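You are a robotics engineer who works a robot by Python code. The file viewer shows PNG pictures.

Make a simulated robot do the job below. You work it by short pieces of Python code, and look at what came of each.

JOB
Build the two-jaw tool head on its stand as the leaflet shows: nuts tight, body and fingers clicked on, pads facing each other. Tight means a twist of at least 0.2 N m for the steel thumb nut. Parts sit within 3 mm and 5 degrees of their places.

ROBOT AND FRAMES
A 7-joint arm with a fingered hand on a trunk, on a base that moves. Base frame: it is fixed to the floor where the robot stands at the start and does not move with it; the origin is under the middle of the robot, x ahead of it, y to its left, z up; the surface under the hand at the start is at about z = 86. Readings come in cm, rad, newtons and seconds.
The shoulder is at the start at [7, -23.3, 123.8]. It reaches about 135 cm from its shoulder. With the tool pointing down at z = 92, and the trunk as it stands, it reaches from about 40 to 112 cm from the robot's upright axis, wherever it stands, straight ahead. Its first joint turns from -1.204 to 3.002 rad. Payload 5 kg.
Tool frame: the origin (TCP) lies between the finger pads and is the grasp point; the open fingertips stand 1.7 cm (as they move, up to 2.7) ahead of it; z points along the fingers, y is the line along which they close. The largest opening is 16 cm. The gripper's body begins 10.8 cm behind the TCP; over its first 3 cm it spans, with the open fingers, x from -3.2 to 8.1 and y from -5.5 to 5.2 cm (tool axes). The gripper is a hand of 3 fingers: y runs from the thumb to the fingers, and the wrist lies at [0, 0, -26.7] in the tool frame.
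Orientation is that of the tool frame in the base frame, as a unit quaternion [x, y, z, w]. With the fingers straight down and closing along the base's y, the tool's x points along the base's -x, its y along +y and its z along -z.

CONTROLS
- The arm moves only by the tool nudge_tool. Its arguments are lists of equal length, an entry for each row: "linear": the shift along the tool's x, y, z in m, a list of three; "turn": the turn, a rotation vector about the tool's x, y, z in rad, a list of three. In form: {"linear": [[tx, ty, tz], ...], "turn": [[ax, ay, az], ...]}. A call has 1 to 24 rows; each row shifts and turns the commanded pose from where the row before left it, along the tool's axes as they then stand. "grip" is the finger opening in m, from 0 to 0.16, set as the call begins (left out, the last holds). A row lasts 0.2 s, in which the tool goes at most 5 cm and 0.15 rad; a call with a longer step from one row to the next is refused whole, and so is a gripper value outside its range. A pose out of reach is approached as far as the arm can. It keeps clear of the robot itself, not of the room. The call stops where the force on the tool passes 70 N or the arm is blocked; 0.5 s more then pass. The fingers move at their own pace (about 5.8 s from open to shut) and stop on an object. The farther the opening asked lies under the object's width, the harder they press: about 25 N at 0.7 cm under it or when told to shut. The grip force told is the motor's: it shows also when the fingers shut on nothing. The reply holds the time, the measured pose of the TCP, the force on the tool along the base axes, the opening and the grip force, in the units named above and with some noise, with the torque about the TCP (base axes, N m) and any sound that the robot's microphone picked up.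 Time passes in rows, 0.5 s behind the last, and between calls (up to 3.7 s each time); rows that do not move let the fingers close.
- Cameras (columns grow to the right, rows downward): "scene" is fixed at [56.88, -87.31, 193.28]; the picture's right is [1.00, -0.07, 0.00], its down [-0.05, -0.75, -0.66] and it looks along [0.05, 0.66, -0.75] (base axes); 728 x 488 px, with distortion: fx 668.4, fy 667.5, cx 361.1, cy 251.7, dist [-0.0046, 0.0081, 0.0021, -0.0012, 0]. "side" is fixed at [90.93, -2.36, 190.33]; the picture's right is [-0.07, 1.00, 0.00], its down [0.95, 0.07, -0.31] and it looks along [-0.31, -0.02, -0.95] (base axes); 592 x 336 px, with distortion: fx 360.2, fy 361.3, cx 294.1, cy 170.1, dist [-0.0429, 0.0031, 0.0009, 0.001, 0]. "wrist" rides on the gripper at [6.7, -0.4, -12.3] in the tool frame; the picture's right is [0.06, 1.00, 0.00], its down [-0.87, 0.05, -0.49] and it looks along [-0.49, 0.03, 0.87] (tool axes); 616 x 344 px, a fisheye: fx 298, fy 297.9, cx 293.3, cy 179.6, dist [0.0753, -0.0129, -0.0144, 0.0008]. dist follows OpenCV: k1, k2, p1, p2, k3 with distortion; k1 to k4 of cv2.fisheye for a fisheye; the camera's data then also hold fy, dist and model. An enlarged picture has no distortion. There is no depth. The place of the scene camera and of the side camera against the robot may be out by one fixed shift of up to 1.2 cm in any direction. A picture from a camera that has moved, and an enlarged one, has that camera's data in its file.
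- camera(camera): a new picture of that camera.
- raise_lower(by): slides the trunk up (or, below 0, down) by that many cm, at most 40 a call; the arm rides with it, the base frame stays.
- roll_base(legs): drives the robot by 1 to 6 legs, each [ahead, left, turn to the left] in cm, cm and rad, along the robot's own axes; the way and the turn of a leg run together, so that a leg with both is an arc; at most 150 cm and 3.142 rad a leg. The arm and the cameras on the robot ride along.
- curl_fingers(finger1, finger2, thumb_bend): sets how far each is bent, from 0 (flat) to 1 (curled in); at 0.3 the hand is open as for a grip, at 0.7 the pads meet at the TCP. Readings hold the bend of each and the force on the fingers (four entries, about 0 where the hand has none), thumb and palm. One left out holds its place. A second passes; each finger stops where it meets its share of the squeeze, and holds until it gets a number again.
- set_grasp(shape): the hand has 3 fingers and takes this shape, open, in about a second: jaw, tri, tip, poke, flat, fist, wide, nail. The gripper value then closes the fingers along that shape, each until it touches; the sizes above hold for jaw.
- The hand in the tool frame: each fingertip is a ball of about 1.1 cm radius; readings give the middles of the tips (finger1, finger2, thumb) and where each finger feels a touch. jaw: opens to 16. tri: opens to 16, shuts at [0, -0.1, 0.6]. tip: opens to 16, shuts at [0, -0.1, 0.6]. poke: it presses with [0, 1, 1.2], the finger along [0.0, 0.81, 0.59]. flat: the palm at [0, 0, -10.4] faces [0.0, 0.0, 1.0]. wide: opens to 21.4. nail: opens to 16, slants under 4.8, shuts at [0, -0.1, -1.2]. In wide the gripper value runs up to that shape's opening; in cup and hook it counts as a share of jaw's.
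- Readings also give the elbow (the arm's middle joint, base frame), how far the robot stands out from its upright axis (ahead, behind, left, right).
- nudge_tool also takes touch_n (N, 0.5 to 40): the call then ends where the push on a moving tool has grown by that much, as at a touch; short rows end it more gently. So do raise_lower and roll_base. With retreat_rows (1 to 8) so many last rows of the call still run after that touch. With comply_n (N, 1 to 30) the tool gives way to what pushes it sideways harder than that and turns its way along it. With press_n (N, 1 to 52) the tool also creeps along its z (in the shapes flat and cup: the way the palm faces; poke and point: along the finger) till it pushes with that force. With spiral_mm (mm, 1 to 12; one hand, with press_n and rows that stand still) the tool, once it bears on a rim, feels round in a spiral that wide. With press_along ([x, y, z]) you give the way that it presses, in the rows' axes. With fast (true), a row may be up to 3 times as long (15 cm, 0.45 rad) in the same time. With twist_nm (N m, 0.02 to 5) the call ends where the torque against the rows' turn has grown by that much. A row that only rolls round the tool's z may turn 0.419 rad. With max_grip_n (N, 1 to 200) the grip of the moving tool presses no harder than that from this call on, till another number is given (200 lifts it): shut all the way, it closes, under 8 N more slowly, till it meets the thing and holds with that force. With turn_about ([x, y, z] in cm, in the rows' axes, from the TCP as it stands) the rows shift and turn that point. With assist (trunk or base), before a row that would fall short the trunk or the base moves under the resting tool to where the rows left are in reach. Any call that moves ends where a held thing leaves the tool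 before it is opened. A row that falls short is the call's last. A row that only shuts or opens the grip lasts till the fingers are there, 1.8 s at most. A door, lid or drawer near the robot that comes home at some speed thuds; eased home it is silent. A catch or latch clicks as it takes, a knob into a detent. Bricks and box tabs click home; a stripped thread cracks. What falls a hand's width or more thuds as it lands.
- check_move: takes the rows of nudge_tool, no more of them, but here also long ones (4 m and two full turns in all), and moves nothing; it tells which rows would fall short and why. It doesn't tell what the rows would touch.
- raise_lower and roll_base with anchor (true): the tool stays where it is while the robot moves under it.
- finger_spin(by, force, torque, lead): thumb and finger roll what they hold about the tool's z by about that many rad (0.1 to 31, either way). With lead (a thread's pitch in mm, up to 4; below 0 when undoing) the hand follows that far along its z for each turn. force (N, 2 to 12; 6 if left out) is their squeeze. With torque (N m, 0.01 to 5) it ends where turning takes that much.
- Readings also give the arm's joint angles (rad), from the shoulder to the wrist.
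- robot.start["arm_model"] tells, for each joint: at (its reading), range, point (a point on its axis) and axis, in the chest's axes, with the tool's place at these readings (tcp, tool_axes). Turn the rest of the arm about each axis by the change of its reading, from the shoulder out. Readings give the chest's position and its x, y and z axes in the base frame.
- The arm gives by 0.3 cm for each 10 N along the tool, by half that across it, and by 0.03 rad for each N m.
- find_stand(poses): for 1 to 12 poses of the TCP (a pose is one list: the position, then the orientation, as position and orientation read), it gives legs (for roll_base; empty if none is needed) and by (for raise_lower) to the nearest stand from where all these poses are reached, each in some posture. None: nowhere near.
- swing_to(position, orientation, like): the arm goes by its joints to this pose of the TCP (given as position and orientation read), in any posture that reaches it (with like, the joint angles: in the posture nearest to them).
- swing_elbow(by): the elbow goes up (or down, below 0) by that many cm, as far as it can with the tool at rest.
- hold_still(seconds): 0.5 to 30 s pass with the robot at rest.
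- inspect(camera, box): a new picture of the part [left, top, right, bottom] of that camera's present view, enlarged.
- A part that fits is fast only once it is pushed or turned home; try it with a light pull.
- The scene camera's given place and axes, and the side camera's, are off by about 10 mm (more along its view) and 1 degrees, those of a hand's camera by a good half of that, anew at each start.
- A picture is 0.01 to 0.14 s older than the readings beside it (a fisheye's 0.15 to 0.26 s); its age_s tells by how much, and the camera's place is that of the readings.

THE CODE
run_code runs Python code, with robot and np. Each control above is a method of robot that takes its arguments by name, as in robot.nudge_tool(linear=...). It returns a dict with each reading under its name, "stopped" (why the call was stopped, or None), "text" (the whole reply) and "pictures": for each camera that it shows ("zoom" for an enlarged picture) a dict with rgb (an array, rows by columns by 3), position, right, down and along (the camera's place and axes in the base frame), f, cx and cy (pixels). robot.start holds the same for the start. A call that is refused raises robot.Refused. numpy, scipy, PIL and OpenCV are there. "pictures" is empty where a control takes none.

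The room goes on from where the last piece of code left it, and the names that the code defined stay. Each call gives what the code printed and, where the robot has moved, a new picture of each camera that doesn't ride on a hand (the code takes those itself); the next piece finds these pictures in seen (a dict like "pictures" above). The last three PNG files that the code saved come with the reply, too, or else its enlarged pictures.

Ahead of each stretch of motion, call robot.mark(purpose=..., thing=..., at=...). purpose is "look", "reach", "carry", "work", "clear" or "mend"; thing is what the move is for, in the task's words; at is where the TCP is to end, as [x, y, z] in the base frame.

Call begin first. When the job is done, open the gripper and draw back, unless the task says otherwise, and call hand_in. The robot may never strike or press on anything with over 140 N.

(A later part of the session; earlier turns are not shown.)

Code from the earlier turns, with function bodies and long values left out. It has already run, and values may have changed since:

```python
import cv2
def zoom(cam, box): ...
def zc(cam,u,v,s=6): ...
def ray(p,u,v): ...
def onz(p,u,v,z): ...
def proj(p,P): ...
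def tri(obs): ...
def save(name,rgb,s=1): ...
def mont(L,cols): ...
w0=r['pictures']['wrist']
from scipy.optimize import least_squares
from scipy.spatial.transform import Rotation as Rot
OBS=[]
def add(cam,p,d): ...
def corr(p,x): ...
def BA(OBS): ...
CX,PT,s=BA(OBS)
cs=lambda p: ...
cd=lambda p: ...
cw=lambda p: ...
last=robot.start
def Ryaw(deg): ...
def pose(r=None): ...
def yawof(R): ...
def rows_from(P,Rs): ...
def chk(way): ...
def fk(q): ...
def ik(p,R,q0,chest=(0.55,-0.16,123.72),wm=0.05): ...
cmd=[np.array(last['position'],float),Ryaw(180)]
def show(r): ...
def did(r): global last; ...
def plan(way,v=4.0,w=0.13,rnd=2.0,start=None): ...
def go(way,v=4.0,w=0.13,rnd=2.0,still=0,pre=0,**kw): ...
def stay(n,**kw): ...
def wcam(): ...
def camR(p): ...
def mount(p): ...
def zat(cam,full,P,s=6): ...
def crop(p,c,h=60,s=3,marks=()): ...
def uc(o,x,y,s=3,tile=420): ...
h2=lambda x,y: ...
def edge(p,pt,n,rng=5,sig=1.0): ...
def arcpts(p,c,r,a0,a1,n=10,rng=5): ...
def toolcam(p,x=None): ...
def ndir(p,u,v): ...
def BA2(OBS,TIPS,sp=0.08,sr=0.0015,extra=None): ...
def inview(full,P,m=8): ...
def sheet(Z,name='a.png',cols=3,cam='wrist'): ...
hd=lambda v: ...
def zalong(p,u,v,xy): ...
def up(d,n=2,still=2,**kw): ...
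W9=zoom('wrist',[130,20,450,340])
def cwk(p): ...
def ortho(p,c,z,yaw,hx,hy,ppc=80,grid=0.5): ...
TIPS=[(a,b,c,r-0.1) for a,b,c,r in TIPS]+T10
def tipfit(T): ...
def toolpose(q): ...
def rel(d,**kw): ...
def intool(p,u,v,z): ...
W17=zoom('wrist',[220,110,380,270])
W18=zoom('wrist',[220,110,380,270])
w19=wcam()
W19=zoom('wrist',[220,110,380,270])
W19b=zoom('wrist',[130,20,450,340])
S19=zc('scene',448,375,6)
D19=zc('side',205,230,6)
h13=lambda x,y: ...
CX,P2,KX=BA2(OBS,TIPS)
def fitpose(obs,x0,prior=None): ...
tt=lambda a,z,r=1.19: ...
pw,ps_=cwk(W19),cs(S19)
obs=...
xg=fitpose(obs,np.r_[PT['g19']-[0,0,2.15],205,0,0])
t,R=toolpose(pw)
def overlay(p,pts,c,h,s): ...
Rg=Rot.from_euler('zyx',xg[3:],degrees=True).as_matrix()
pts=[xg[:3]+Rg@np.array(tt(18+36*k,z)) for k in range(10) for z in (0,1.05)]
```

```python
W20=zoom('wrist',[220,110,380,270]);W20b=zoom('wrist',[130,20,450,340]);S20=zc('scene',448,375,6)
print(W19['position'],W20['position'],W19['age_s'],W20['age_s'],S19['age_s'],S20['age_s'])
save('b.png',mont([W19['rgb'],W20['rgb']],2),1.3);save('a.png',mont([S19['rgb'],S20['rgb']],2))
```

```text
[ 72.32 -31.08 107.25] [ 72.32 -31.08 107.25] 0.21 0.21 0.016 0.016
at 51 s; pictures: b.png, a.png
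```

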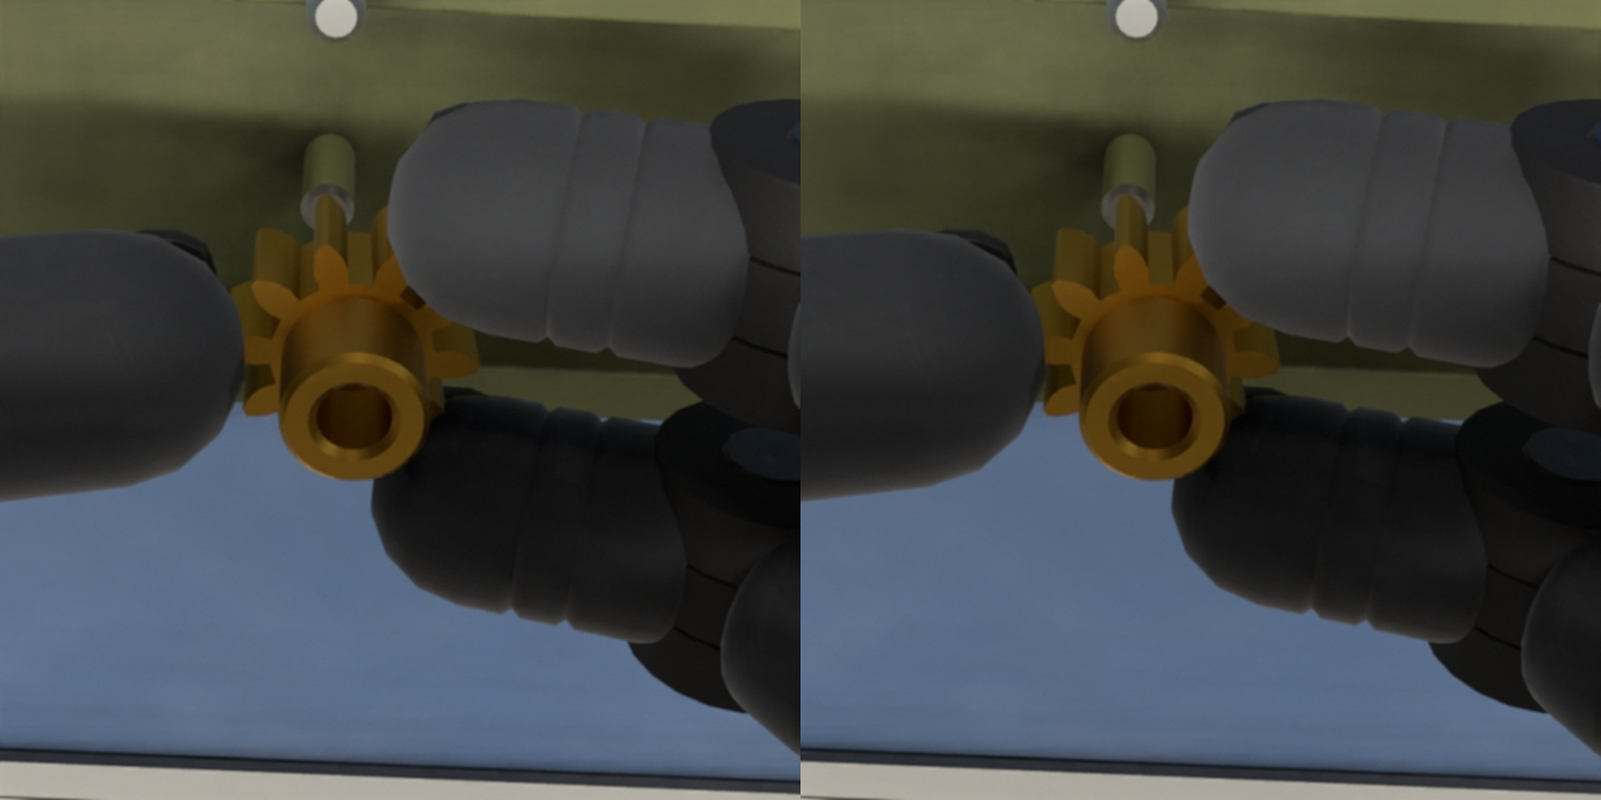

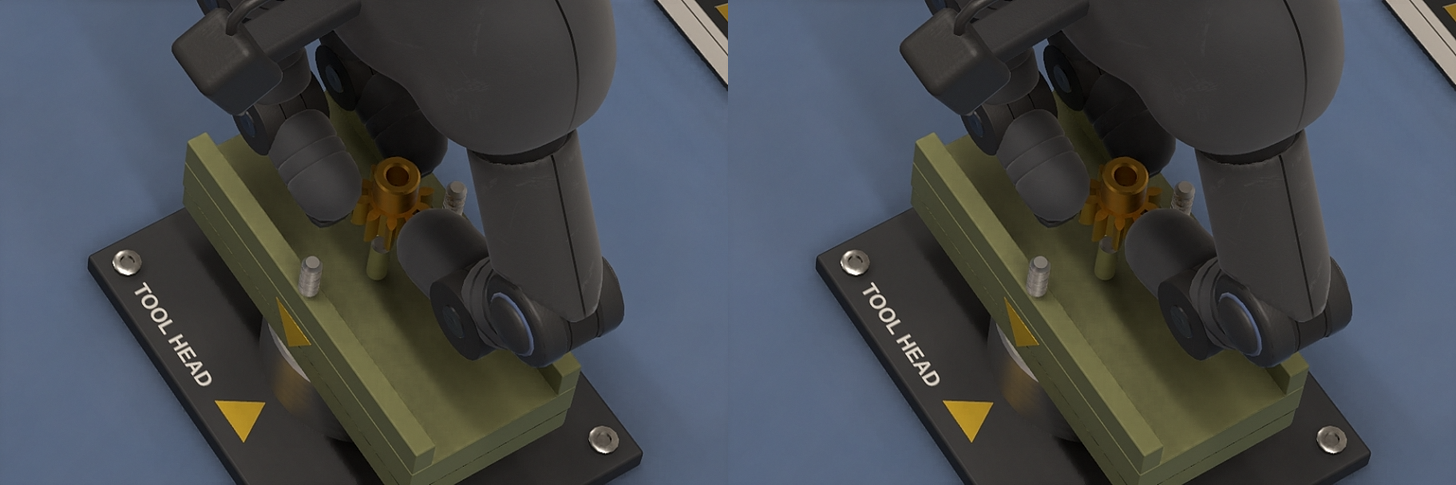

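```python
r=did(robot.hold_still(seconds=0.5))
W20=zoom('wrist',[220,110,380,270]);W20b=zoom('wrist',[130,20,450,340]);S20=zc('scene',448,375,6);mount(W20)
print(W19['position'],W20['position'])
save('b.png',mont([W19['rgb'],W20['rgb']],2),1.3);save('a.png',S20['rgb'],2);save('c.png',W20b['rgb'],2)
```

```text
t 51.5 pos [78.04, -27.83, 94.92] yaw 204.82 z [ 0.001 -0.004] F [0.0, 0.9, 0.4] T [0.01, 0.0, -0.01] gap 1.24 gf 5.1 STOP: None
    {'mean force': [-0.26, 0.15, -0.14], 'finger forces': [2.4, 2.5, 0.0, 0.1, 3.6, 0.0], 'fingertips': [[1.54, 1.54, -1.19], [-1.47, 1.59, -1.21], [-0.07, -2.01, -1.38]], 'touch': [[0.75, 0.99, -1.09], [-0.73, 1.06, -1.12], [0.09, -1.02, -1.16]], 'joint angles': [2.073, 0.679, -2.176, 1.791, -1.225, 0.307, 0.614]}
mount [  6.768  -0.58  -12.212] [-0.411 -0.386  1.472]  vs cmd [  6.848  -0.552 -12.14 ] [-0.407 -0.389  1.475]
[ 72.32 -31.08 107.25] [ 72.13 -31.15 107.14]
at 51 s; pictures: scene, side, b.png, a.png, c.png
```

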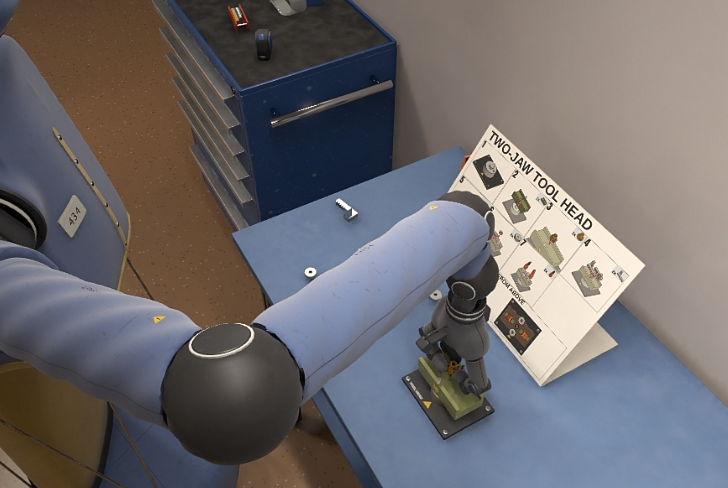

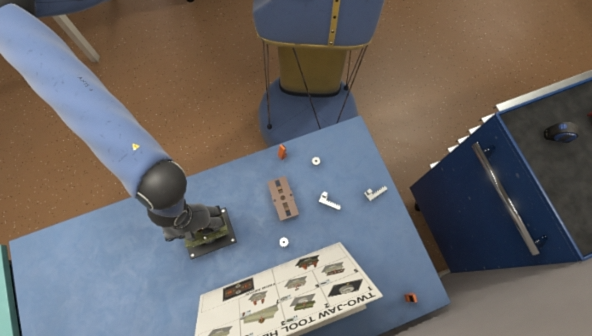

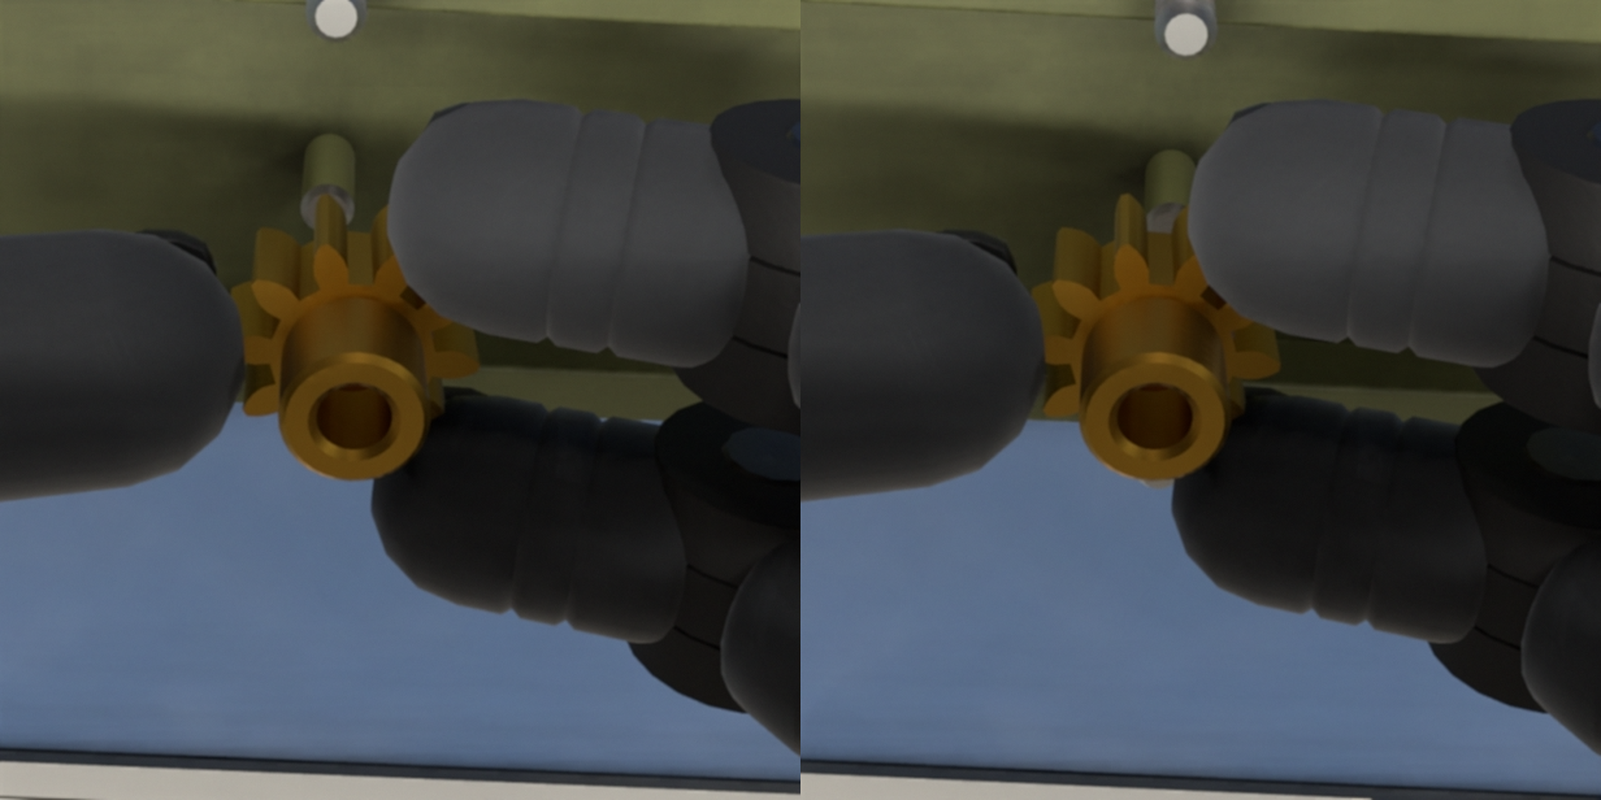

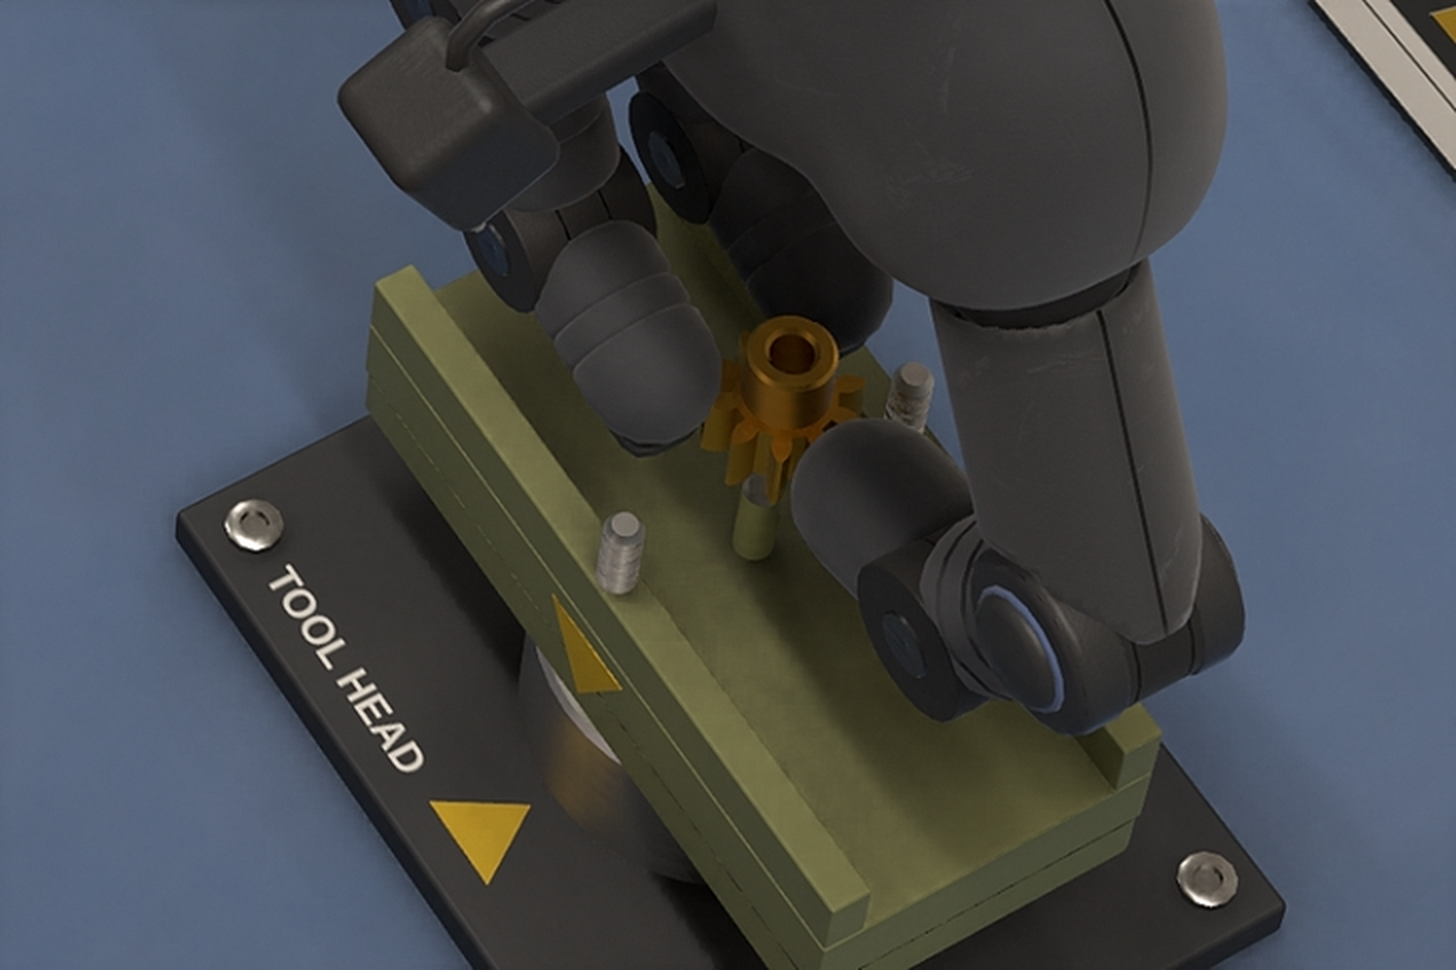

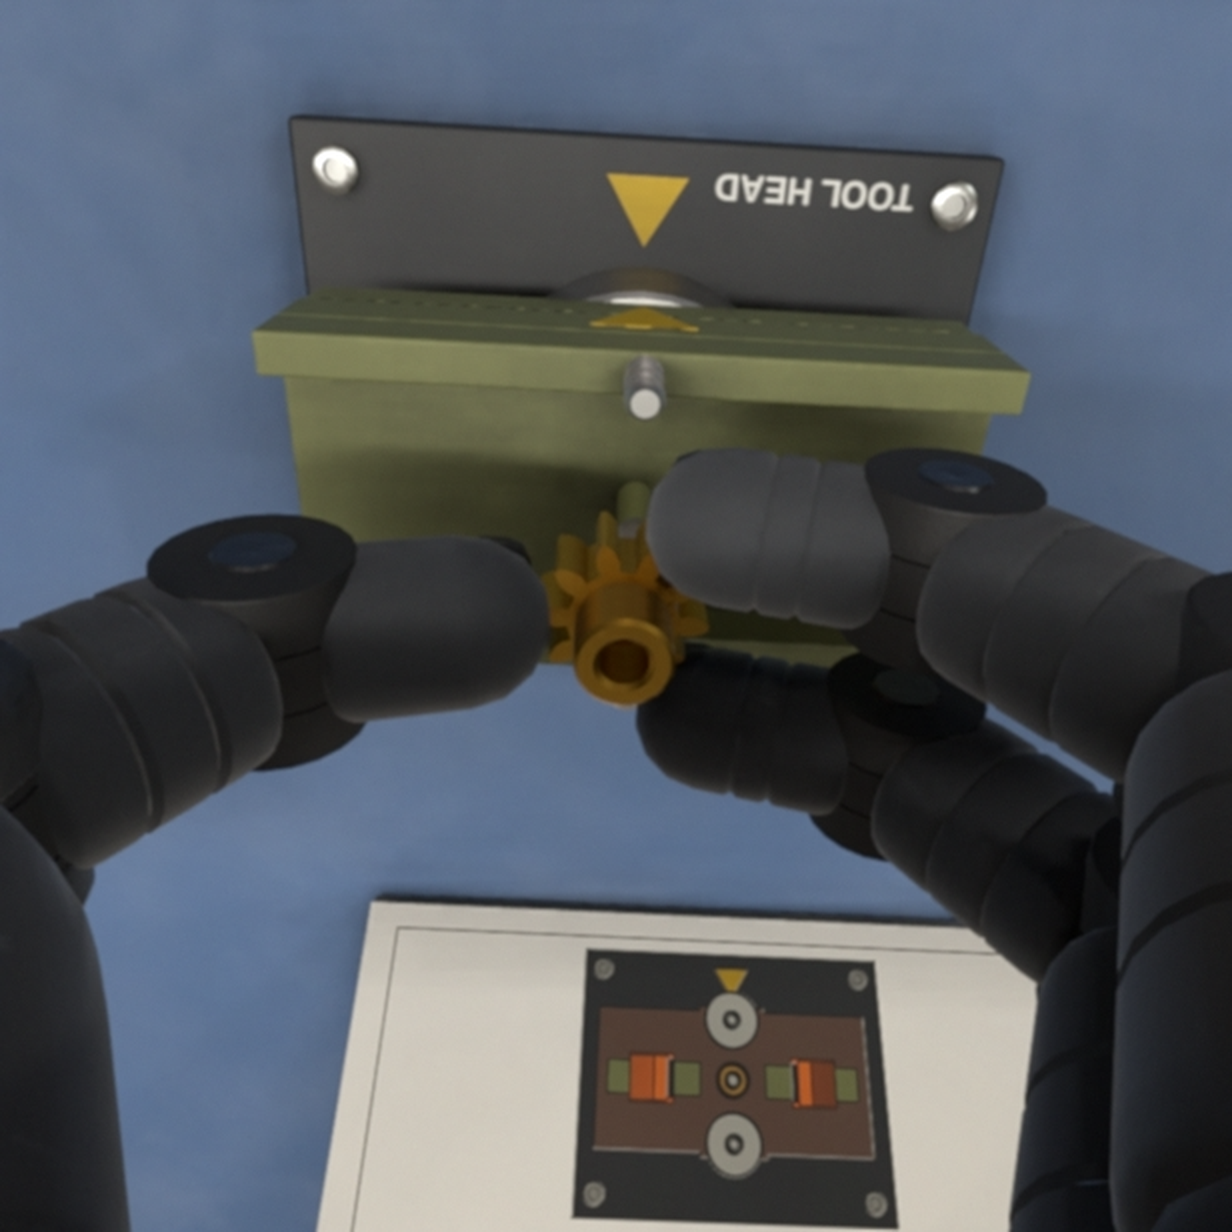

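```python
OBS[:]=[o for o in OBS if o[2]!='g19' and not (o[2][0]=='h' and o[0]=='wrist')]
add('wrist',W20b,dict(sFR=h2(335,168),sFL=h2(953.5,205.5),B2=h2(254.5,331),B4=h2(1029,374)))
add('wrist',W20,dict(Sf=h13(1186,35),g20=h13(1154.3,419.5)));add('scene',S20,dict(g20=h2(792,351)))
SETTLED={tuple(p['position']) for p in (w0,W9,W20)}
def flat(P):
    r=[]
    for g in (['B1','B2','B3','B4'],['b1','b2','b3','b4'],['sBL','sBR','sFL','sFR'],['Sf','Sb'],['nutA','nutB'],['r1','r2'],['c1','c2','c3','c4','cc','ch1','ch2']):
        z=np.array([P[k][2] for k in g]);r+=list((z-z.mean())/0.02)
    r+=list(((P['Sf']+P['Sb'])/2-P['Ax'])[:2]/0.01)
    return r
def runBA():
    global CX,KX
    names={o[2] for o in OBS if sum(k[2]==o[2] for k in OBS)>1}
    keys=sorted({tuple(o[1]['position']) for o in OBS if o[0]=='wrist' and o[2] in names})
    s=np.array([[1.0 if k in SETTLED else 2.8] for k in keys])
    CX,P2,KX=BA2(OBS,TIPS,sp=0.09*s,sr=0.002*s,extra=flat);PT.update(P2);print(CX)
runBA();print(KX[tuple(W20['position'])])
print(PT['g20'],PT['Ax'],PT['Sf'],PT['Sb'],PT['B1'],PT['B4'],PT['gear'])
pw,ps_=cwk(W20),cs(S20)
obs=[(pw,(0,0,2.15),h13(1154.3,419.5)),(ps_,(0,0,2.15),h2(792,351)),(pw,tt(-90,1.05),h13(1279,367)),(pw,tt(18,1.05),h13(1126,246)),(pw,tt(18,0),h13(1126,195)),(pw,tt(54,1.05),h13(1053,285)),(pw,tt(126,1.05),h13(1044,412)),(pw,tt(54,0),h13(1059,231)),(ps_,tt(54,1.05),h2(781,460)),(ps_,tt(54,0),h2(774,500))]
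xg=fitpose(obs,np.r_[PT['g20']-[0,0,2.15],205,0,0]);print(xg,xg[:3]-PT['Ax'])
t,R=toolpose(pw);print('tool',t,yawof(R),R[:,2],last['position'],cmd[0])
Rg=Rot.from_euler('zyx',xg[3:],degrees=True).as_matrix()
pts=[xg[:3]+Rg@np.array(tt(18+36*k,z)) for k in range(10) for z in (0,1.05)]
save('a.png',mont([overlay(pw,pts+[PT['Ax']],xg[:3]+[0,0,1],140,2.5),overlay(ps_,pts+[PT['Ax']],xg[:3]+[0,0,1],70,5)],2))
```

```text
rms 0.7438732775923655 [('scene', 'r1', np.float64(2.4)), ('side', 'r1', np.float64(2.2)), ('scene', 'r2', np.float64(2.2)), ('side', 'r1c', np.float64(1.7)), ('side', 'B4', np.float64(1.6))]
{'scene': array([ 0.68 , -1.583, -1.371,  0.   ,  0.003,  0.005]), 'side': array([ 0.819, -0.539, -1.485, -0.002, -0.001, -0.003]), 'wrist': array([ 0.3  ,  0.224, -0.253, -0.008,  0.001,  0.007])}
[ 0.03   0.029 -0.046 -0.001  0.001 -0.001]
[ 77.896 -27.791  97.285] [ 77.941 -27.582  93.199] [ 75.638 -28.663  94.262] [ 80.248 -26.501  94.26 ] [ 83.076 -31.76   92.709] [ 72.8   -23.381  92.727] [52.278 18.653 88.227]
res [1.7 1.7 1.4 2.  0.5 2.8 0.7 0.1 1.2 0.8]
[ 77.954 -27.802  95.118 201.993  -0.708  -0.961] [ 0.013 -0.219  1.919]
tool [ 78.034 -27.989  94.884] 204.86646200939992 [ 0.    -0.004 -1.   ] [78.04, -27.83, 94.92] [ 78.1  -27.75  95.  ]
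at 51 s; pictures: a.png
```

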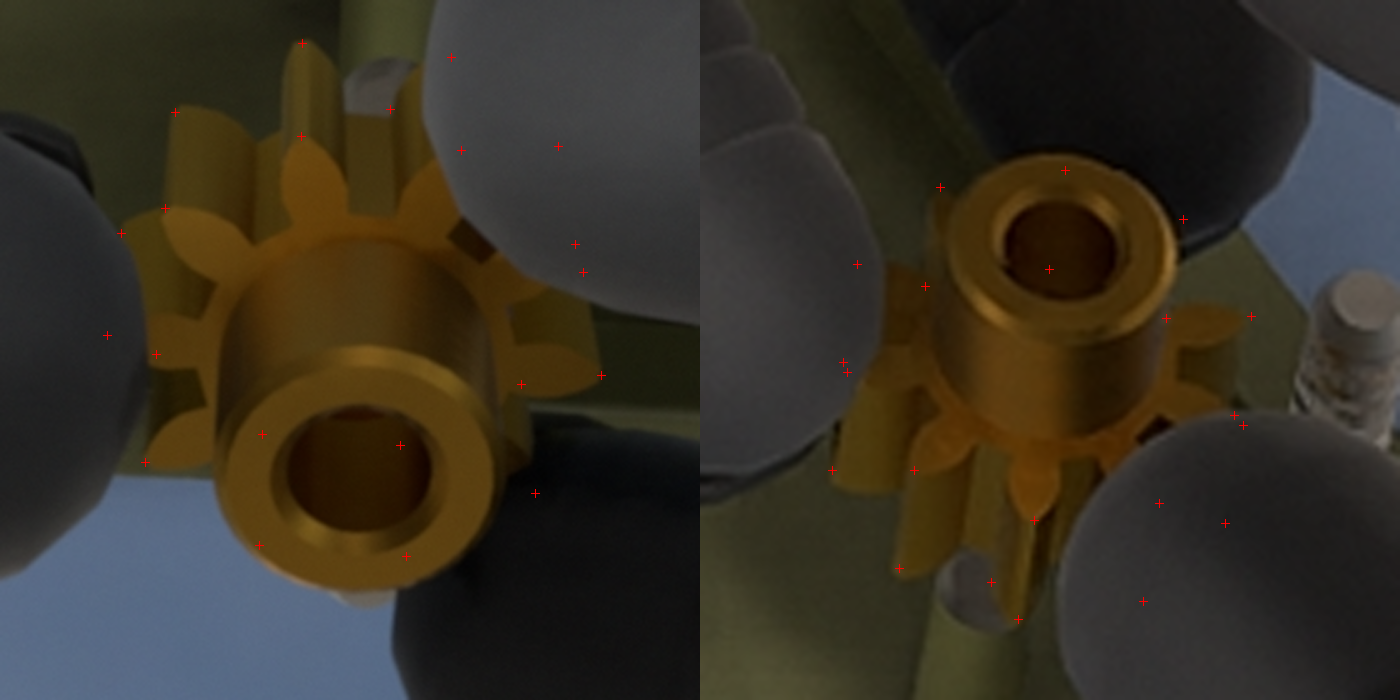

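```python
def mv(d,yaw=None,**kw): return go([(cmd[0]+np.array(d,float),yaw)],**kw)
def track(p0,p1,P,h=14,srch=25,c0=None,c1=None):
    a=proj(p0,P)[0] if c0 is None else np.array(c0); b=proj(p1,P)[0] if c1 is None else np.array(c1)
    P=np.array(P,float);E=np.array([P+[.3,0,0],P+[0,.3,0],P]);A0=proj(p0,E);A1=proj(p1,E)
    J=(A0[:2]-A0[2]).T@np.linalg.inv((A1[:2]-A1[2]).T)
    yy,xx=np.mgrid[-h:h+1,-h:h+1];m=(np.stack([xx,yy],-1)@J.T+a).astype(np.float32)
    T=cv2.remap(p0['rgb'],m[...,0],m[...,1],cv2.INTER_CUBIC,borderMode=cv2.BORDER_REPLICATE)
    H=h+srch;yy,xx=np.mgrid[-H:H+1,-H:H+1];m=(np.stack([xx,yy],-1)+b).astype(np.float32)
    I=cv2.remap(p1['rgb'],m[...,0],m[...,1],cv2.INTER_CUBIC,borderMode=cv2.BORDER_REPLICATE)
    M=cv2.matchTemplate(I,T,cv2.TM_CCOEFF_NORMED);j,i=np.unravel_index(M.argmax(),M.shape)
    def sub(a,b,c): return 0.5*(a-c)/(a-2*b+c) if a-2*b+c<0 else 0
    di=sub(*M[j,i-1:i+2]) if 0<i<2*srch else 0;dj=sub(*M[j-1:j+2,i]) if 0<j<2*srch else 0
    return b+[i+di-srch,j+dj-srch],float(M.max())
def pnp(obs,sp=0.12,sr=0.003):
    def f(x):
        r=[]
        for p,P,uv in obs:
            q=corr(p,CX['wrist']+x);r+=list((proj(q,P)[0]-uv)/np.hypot(0.7,0.012*p['f']/np.linalg.norm(P-q['position'])))
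        return np.r_[r,x[:3]/sp,x[3:]/sr]
    s=least_squares(f,np.zeros(6),loss='soft_l1',f_scale=2,x_scale=[.1]*3+[.003]*3);KX[tuple(obs[0][0]['position'])]=s.x
    print('pnp',s.x,np.linalg.norm(s.fun[:-6].reshape(-1,2),axis=1).round(1));return s.x
def relocate(ref,p,names,thr=0.8):
    obs=[]
    for n in names:
        uv,sc=track(cwk(ref),cw(p),PT[n]);print(n,round(sc,2),end='; ')
        if sc>thr: obs.append((p,PT[n],uv))
    pnp(obs);t,R=toolpose(cwk(p));print('tool',t,'yaw %.2f'%yawof(R),R[:,2],'read',last['position'],'cmd',cmd[0]);return t,R
t0,R0=toolpose(cwk(W20));gin=R0.T@(xg[:3]-t0);print(gin)
robot.mark(purpose='carry',thing='pinion',at=[78.05,-27.6,92.2])
r=mv([-0.01,0.22,-1.6],v=0.8,still=2)
W21=zoom('wrist',[220,110,380,270]);W21b=zoom('wrist',[130,20,450,340]);S21=zc('scene',448,375,6)
t,R=relocate(W20b,W21b,['sFR','sFL','B2','B4','Sf'])
print('gear-axle',t+R@gin-PT['Ax'])
top=t+R@(R0.T@(PT['g20']-t0));uv,sc=track(cs(S20),cs(S21),PT['g20'],c1=proj(cs(S21),top)[0],h=20);print(uv-proj(cs(S21),top)[0],sc)
save('a.png',mont([W21['rgb'],S21['rgb']],2),1.2)
```

```text
[-0.006  0.203 -0.234]
t 52.7 pos [77.99, -27.58, 93.32] yaw 204.82 z [ 0.001 -0.004] F [-0.4, -0.4, 0.1] T [0.01, -0.02, 0.0] gap 1.24 gf 5.1 STOP: None
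    {'mean force': [0.14, 0.18, -0.29], 'finger forces': [2.5, 2.5, 0.1, 0.1, 3.7, 0.1], 'fingertips': [[1.54, 1.54, -1.19], [-1.47, 1.59, -1.21], [-0.07, -2.01, -1.38]], 'touch': [[0.75, 1.08, -1.02], [-0.68, 1.13, -1.1], [0.07, -0.96, -1.24]], 'joint angles': [2.051, 0.677, -2.176, 1.791, -1.213, 0.288, 0.62], "joints allow a turn about the tool's z of": [2.443, -3.665]}
sFR 0.99; sFL 0.99; B2 0.97; B4 0.97; Sf 0.98; pnp [ 0.101  0.025  0.036 -0.     0.001  0.   ] [0.2 0.1 0.1 0.2 0.2]
tool [ 78.107 -27.729  93.26 ] yaw 204.83 [ 0.001 -0.004 -1.   ] read [77.99, -27.58, 93.32] cmd [ 78.09 -27.53  93.4 ]
gear-axle [0.086 0.041 0.294]
[-0.894 -1.071] 0.9400532841682434
at 53 s; pictures: scene, side, a.png
```

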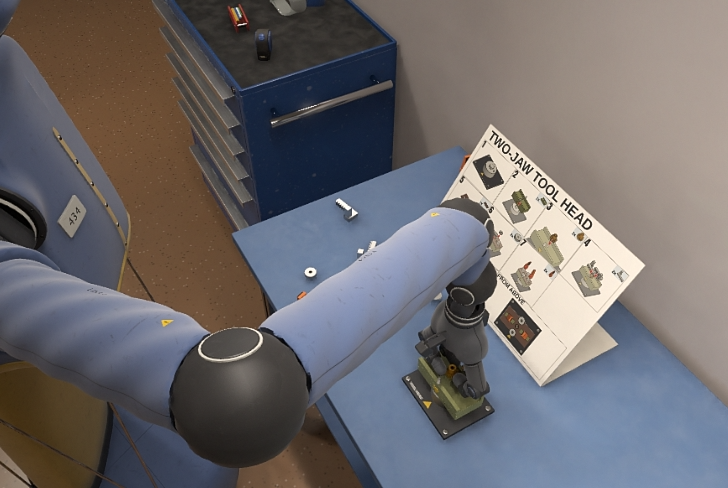

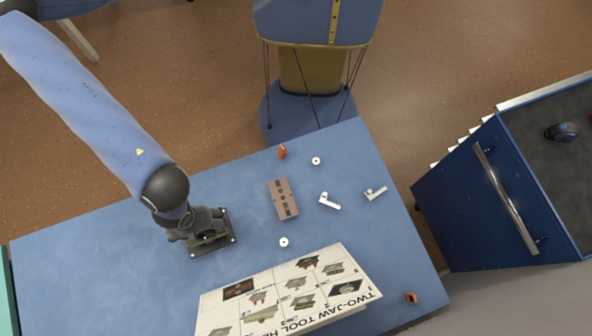

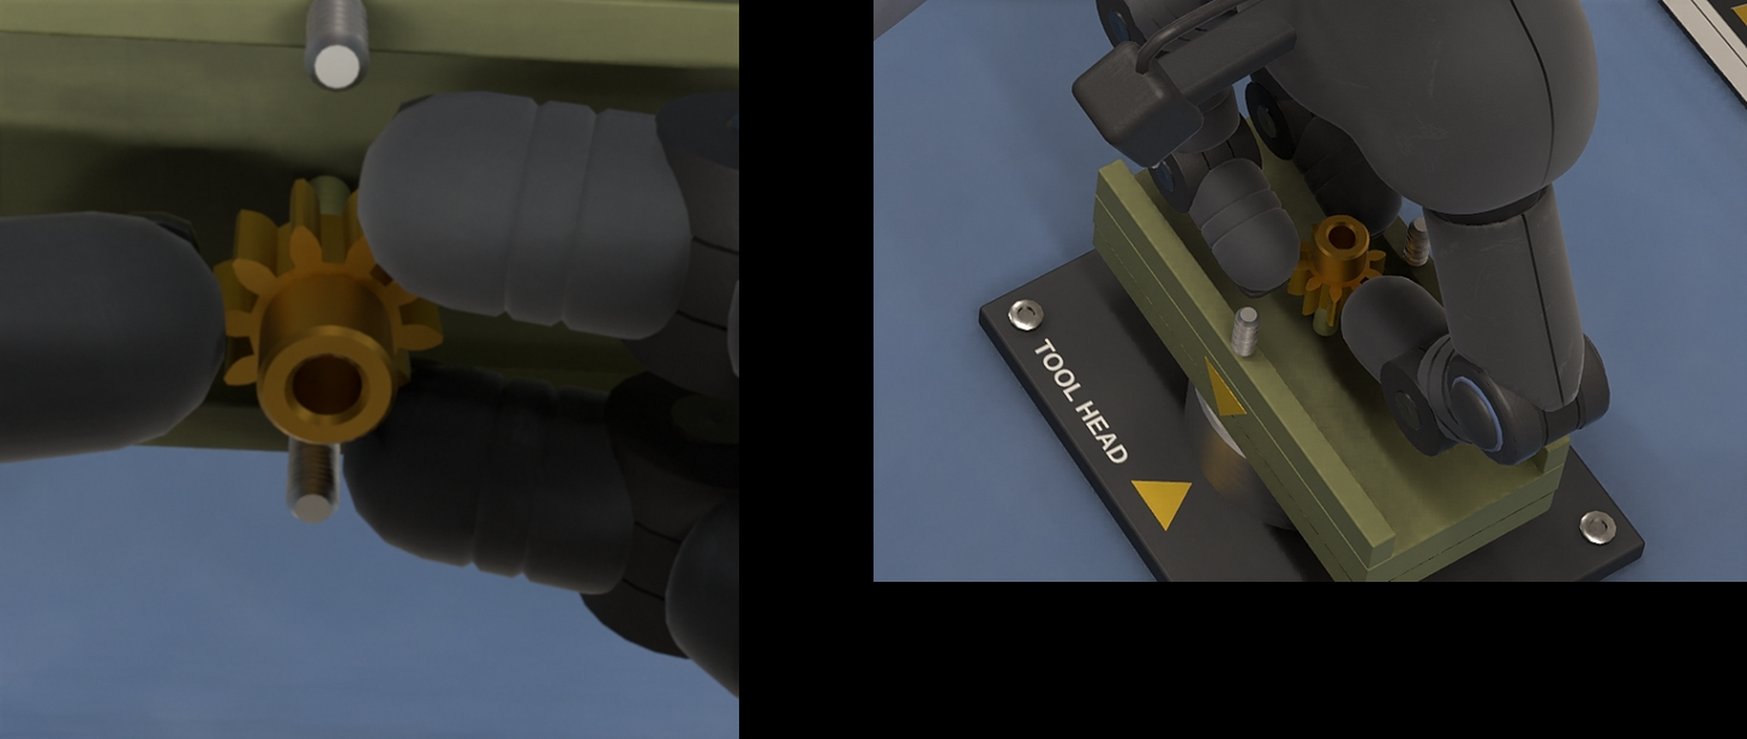

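```python
c=cmd[0].copy()
r=go([(c+[-0.06,-0.04,-0.2],None),(c+[-0.07,-0.04,-1.15],None)],v=0.2,rnd=0,still=2,touch_n=2.5)
W22=zoom('wrist',[220,110,380,270]);W22b=zoom('wrist',[130,20,450,340]);S22=zc('scene',448,375,6)
t,R=relocate(W21b,W22b,['sFR','sFL','B2','B4','Sf','Sb'])
print('gear-axle',t+R@gin-PT['Ax'])
save('a.png',mont([W22['rgb'],S22['rgb']],2),1.2)
```

```text
t 54.9 pos [78.08, -27.64, 92.43] yaw 204.96 z [ 0.001 -0.004] F [-1.4, 0.1, 0.5] T [0.01, -0.01, 0.01] gap 1.24 gf 5.1 STOP: stopped in row 8: the force on the tool changed by as much as was asked; the commanded pose now lies on the row's line, as far along as the tool got
    {'finger forces': [2.7, 3.1, 0.0, 0.1, 3.7, 0.1], 'fingertips': [[1.54, 1.54, -1.19], [-1.47, 1.59, -1.21], [-0.07, -2.01, -1.38]], 'touch': [[0.79, 1.23, -1.11], [-0.93, 1.22, -1.04], [0.12, -0.97, -1.17]], 'joint angles': [2.037, 0.677, -2.176, 1.791, -1.206, 0.276, 0.621], "joints allow a turn about the tool's z of": [2.443, -3.665], 'stopped in row 8': "the force on the tool changed by as much as was asked; the commanded pose now lies on the row's line, as far along as the tool got"}
sFR 1.0; sFL 0.99; B2 0.98; B4 0.99; Sf 0.99; Sb 0.9; pnp [ 0.014 -0.024  0.    -0.    -0.    -0.001] [0.2 0.3 0.1 0.1 0.2 0.6]
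tool [ 78.07  -27.729  92.262] yaw 204.85 [ 0.001 -0.004 -1.   ] read [78.08, -27.64, 92.43] cmd [ 78.08 -27.64  92.43]
gear-axle [ 0.049  0.041 -0.704]
at 55 s; pictures: scene, side, a.png
```

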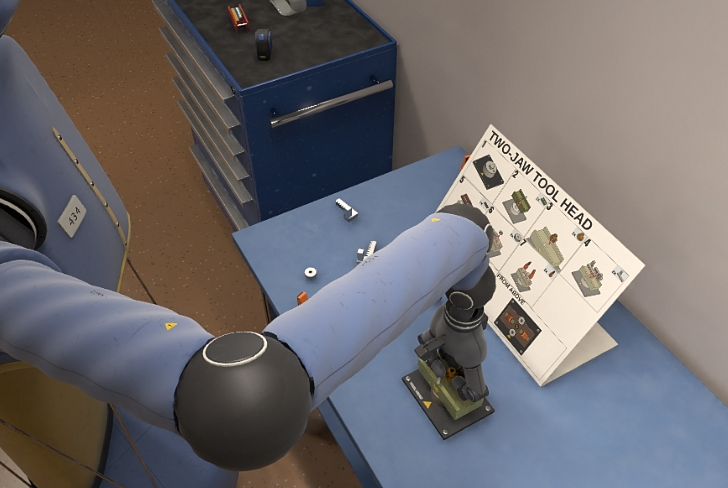

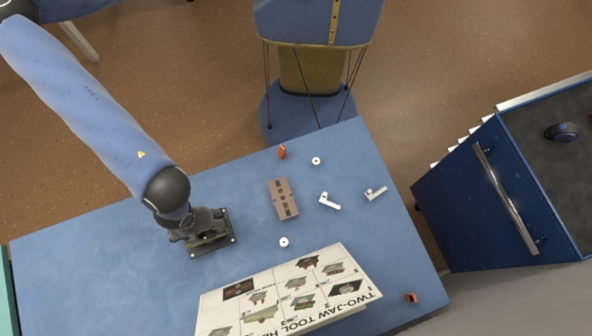

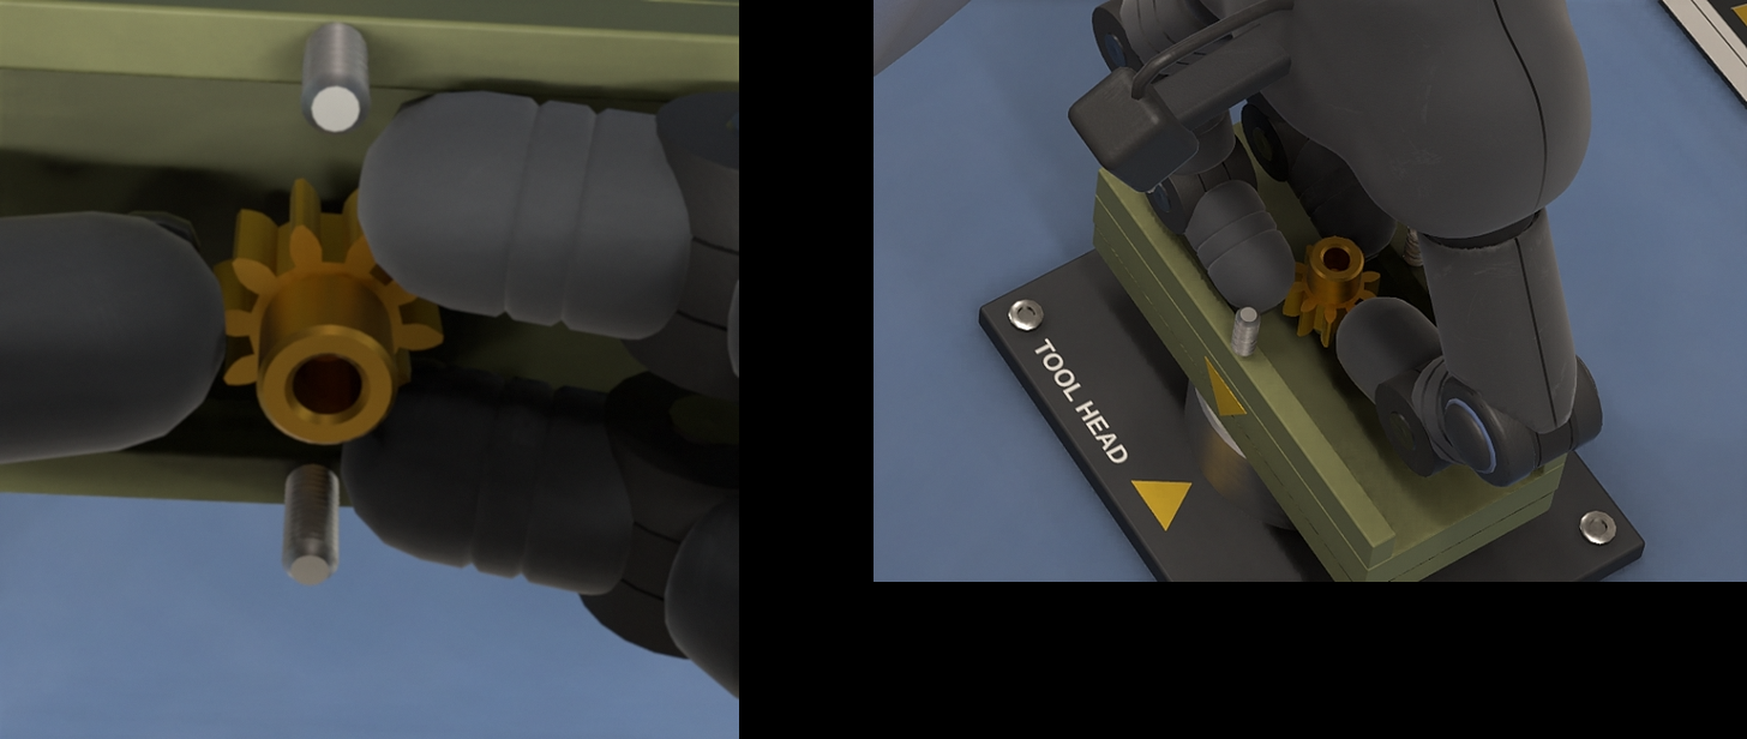

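```python
robot.mark(purpose='clear',thing='pinion',at=[78,-27.5,98])
cmd[0]=np.array([78.03,-27.57,92.40]);cmd[1]=Ryaw(205.05)
r=stay(1,grip=0.028)
r=go([((78.03,-27.57,98),205.05)],v=2.5,still=1)
W23b=zoom('wrist',[130,20,450,340]);S23=zc('scene',448,375,6)
w=wcam();W23=zat('wrist',w,PT['Ax'],3)
save('a.png',mont([W23['rgb'],S23['rgb']],2),1.2)
```

```text
t 56.4 pos [78.08, -27.65, 92.43] yaw 204.96 z [ 0.002 -0.002] F [0.0, -1.5, 1.7] T [0.06, -0.03, 0.02] gap 3.02 gf 0.0 STOP: None
    {'mean force': [-0.42, -0.45, 0.66], 'finger forces': [0.0, 1.6, 0.0, 0.1, 0.0, 0.0], 'fingertips': [[1.57, 2.34, -1.21], [-1.51, 2.7, -1.22], [-0.06, -2.61, -1.31]], 'touch': [None, [-2.2, 2.82, -0.37], None], 'joint angles': [2.035, 0.679, -2.176, 1.789, -1.206, 0.276, 0.62], "joints allow a turn about the tool's z of": [2.443, -3.665]}
t 57.6 pos [78.12, -27.62, 98.02] yaw 204.96 z [ 0.002 -0.002] F [0.3, 0.0, 0.3] T [0.03, -0.01, -0.01] gap 2.9 gf 0.1 STOP: None
    {'finger forces': [0.1, 0.0, 0.0, 0.0, 0.0, 0.1], 'fingertips': [[1.57, 2.34, -1.21], [-1.47, 2.52, -1.1], [-0.06, -2.61, -1.31]], 'joint angles': [2.094, 0.682, -2.143, 1.784, -1.269, 0.335, 0.602], "joints allow a turn about the tool's z of": [2.443, -3.665]}
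at 58 s; pictures: scene, side, a.png
```

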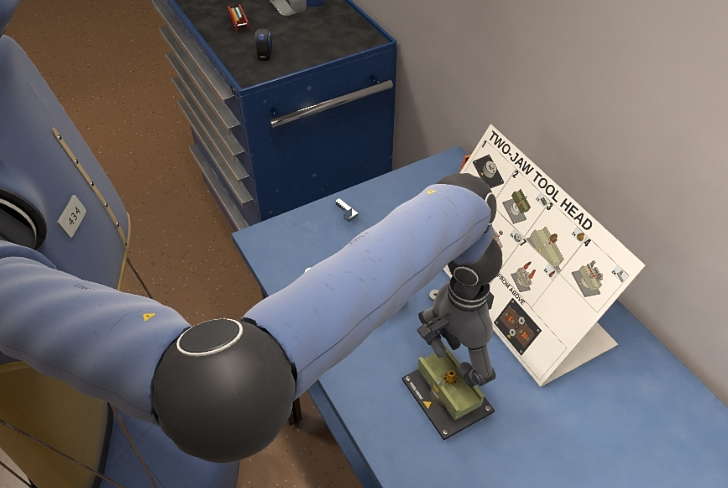

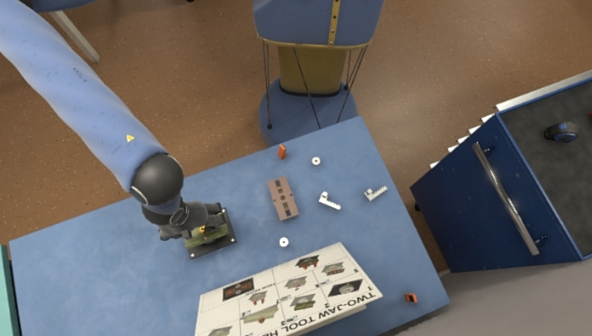

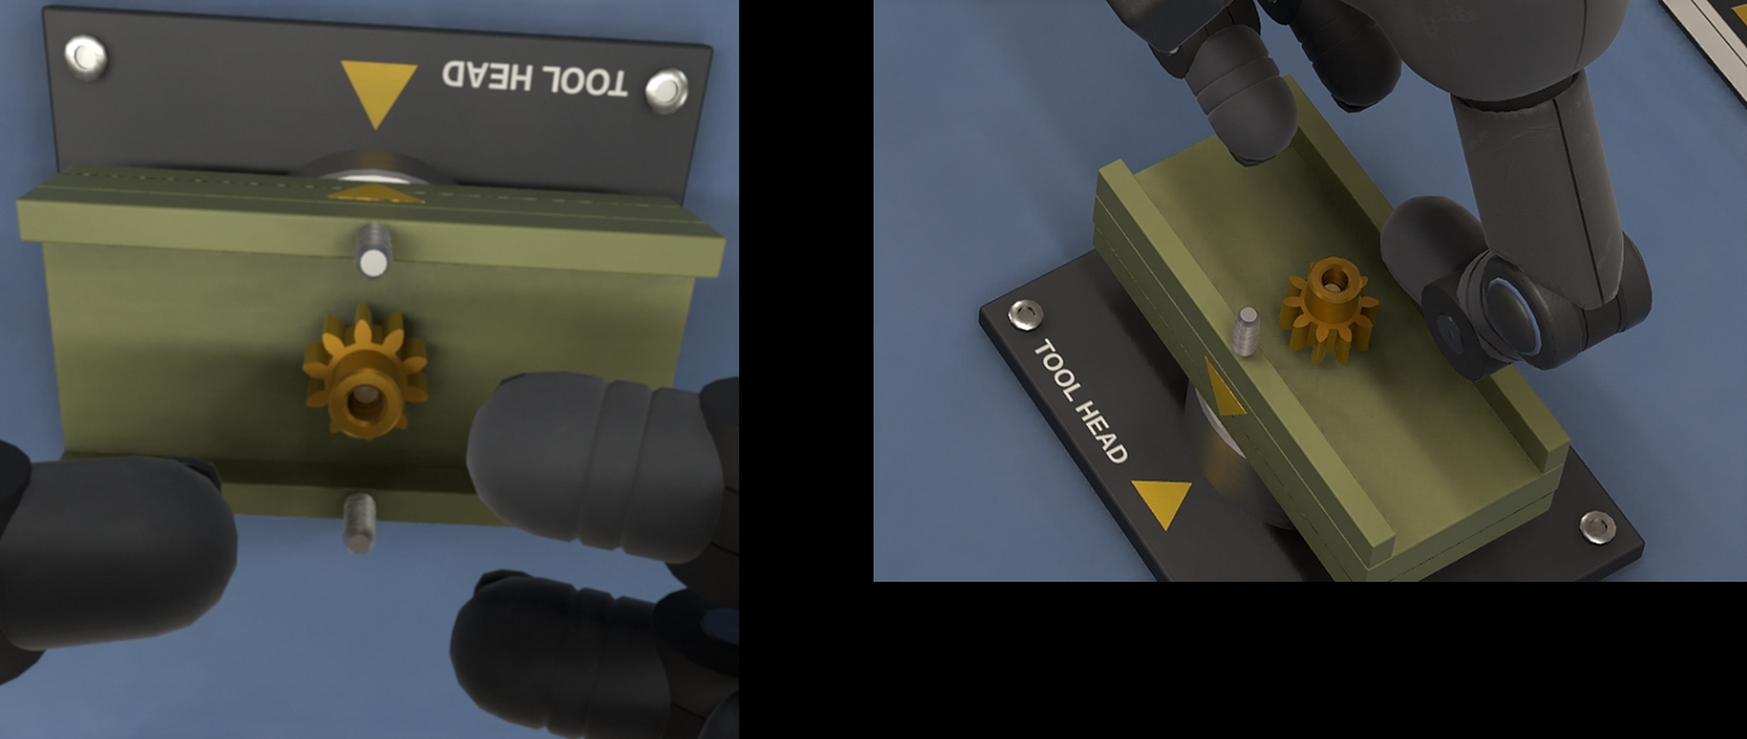

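```python
t,R=relocate(W20b,W23b,['sFR','sFL','B2','B4','Sf'])
ZF=PT['Ax'][2]-1.57
y1=hd(PT['r1e']-PT['r1c']);y2=hd(PT['r2e']-PT['r2c']);print(PT['r1'],y1,PT['r2'],y2)
yaw1=y1+299.5
p1=PT['r1']-Ryaw(yaw1)@np.array([-0.78,-0.04,0]);p1[2]=89.5
robot.mark(purpose='reach',thing='rack',at=p1.tolist())
r=did(robot.set_grasp(shape='tip'))
r=go([((71.5,-11,98.5),288),((p1[0]+.3,p1[1]-1,96.5),yaw1-4),((p1[0],p1[1],93.5),yaw1)],v=4,w=0.148,grip=0.026,still=1)
w24=wcam();mount(w24)
W24=zoom('wrist',[200,70,400,270]);S24=zc('scene',448,375,6);D24=zc('side',205,230,6)
save('a.png',mont([ortho(p,PT['Ax'],ZF+1.05,295.05,2.5,3,90) for p in (cs(S24),cd(D24),cwk(W23))],3))
save('b.png',W24['rgb'],2)
print({n:proj(cw(W24),PT[n])[0]*2+.5 for n in ['r1','r1e','r1c']})
```

```text
sFR 0.99; sFL 0.99; B2 0.96; B4 0.96; Sf 0.96; pnp [ 0.064 -0.217  0.302  0.     0.001  0.   ] [0.5 0.2 0.4 0.4 0.3]
tool [ 78.06  -27.743  97.48 ] yaw 204.88 [ 0.001 -0.001 -1.   ] read [78.12, -27.62, 98.02] cmd [ 78.03 -27.57  98.  ]
[64.634  5.705 89.622] 71.6611197574587 [62.846 18.708 89.594] 127.836418242805
t 58.5 pos [78.11, -27.64, 97.98] yaw 204.96 z [ 0.002 -0.002] F [0.7, -0.1, -0.2] T [-0.01, 0.0, 0.01] gap 15.91 gf 0.1 STOP: None
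    {'finger forces': [0.0, 0.0, 0.0, 0.0, 0.0, 0.0], 'fingertips': [[1.5, 8.9, 0.76], [-1.47, 8.93, 0.69], [-0.04, -9.07, 0.48]], 'joint angles': [2.093, 0.682, -2.143, 1.784, -1.271, 0.335, 0.602]}
t 63.4 pos [65.31, 5.81, 93.31] yaw 11.02 z [-0.004 -0.002] F [0.5, 0.3, 0.7] T [0.01, 0.02, 0.02] gap 2.58 gf 0.1 STOP: None
    {'finger forces': [0.0, 0.1, 0.0, 0.0, 0.0, 0.0], 'fingertips': [[1.56, 2.25, 0.53], [-1.5, 2.32, 0.62], [0.0, -2.49, 0.41]], 'joint angles': [2.138, 0.171, -2.159, 1.962, -0.932, 0.347, -1.6], "joints allow a turn about the tool's z of": [4.712, -1.571]}
mount [  6.709  -0.273 -12.409] [-0.413 -0.388  1.472]  vs cmd [  6.665  -0.289 -12.19 ] [-0.417 -0.391  1.475]
{'r1': array([519.244, 497.834]), 'r1e': array([166.915, -42.482]), 'r1c': array([698.037, 296.394])}
at 63 s; pictures: scene, side, a.png, b.png
```

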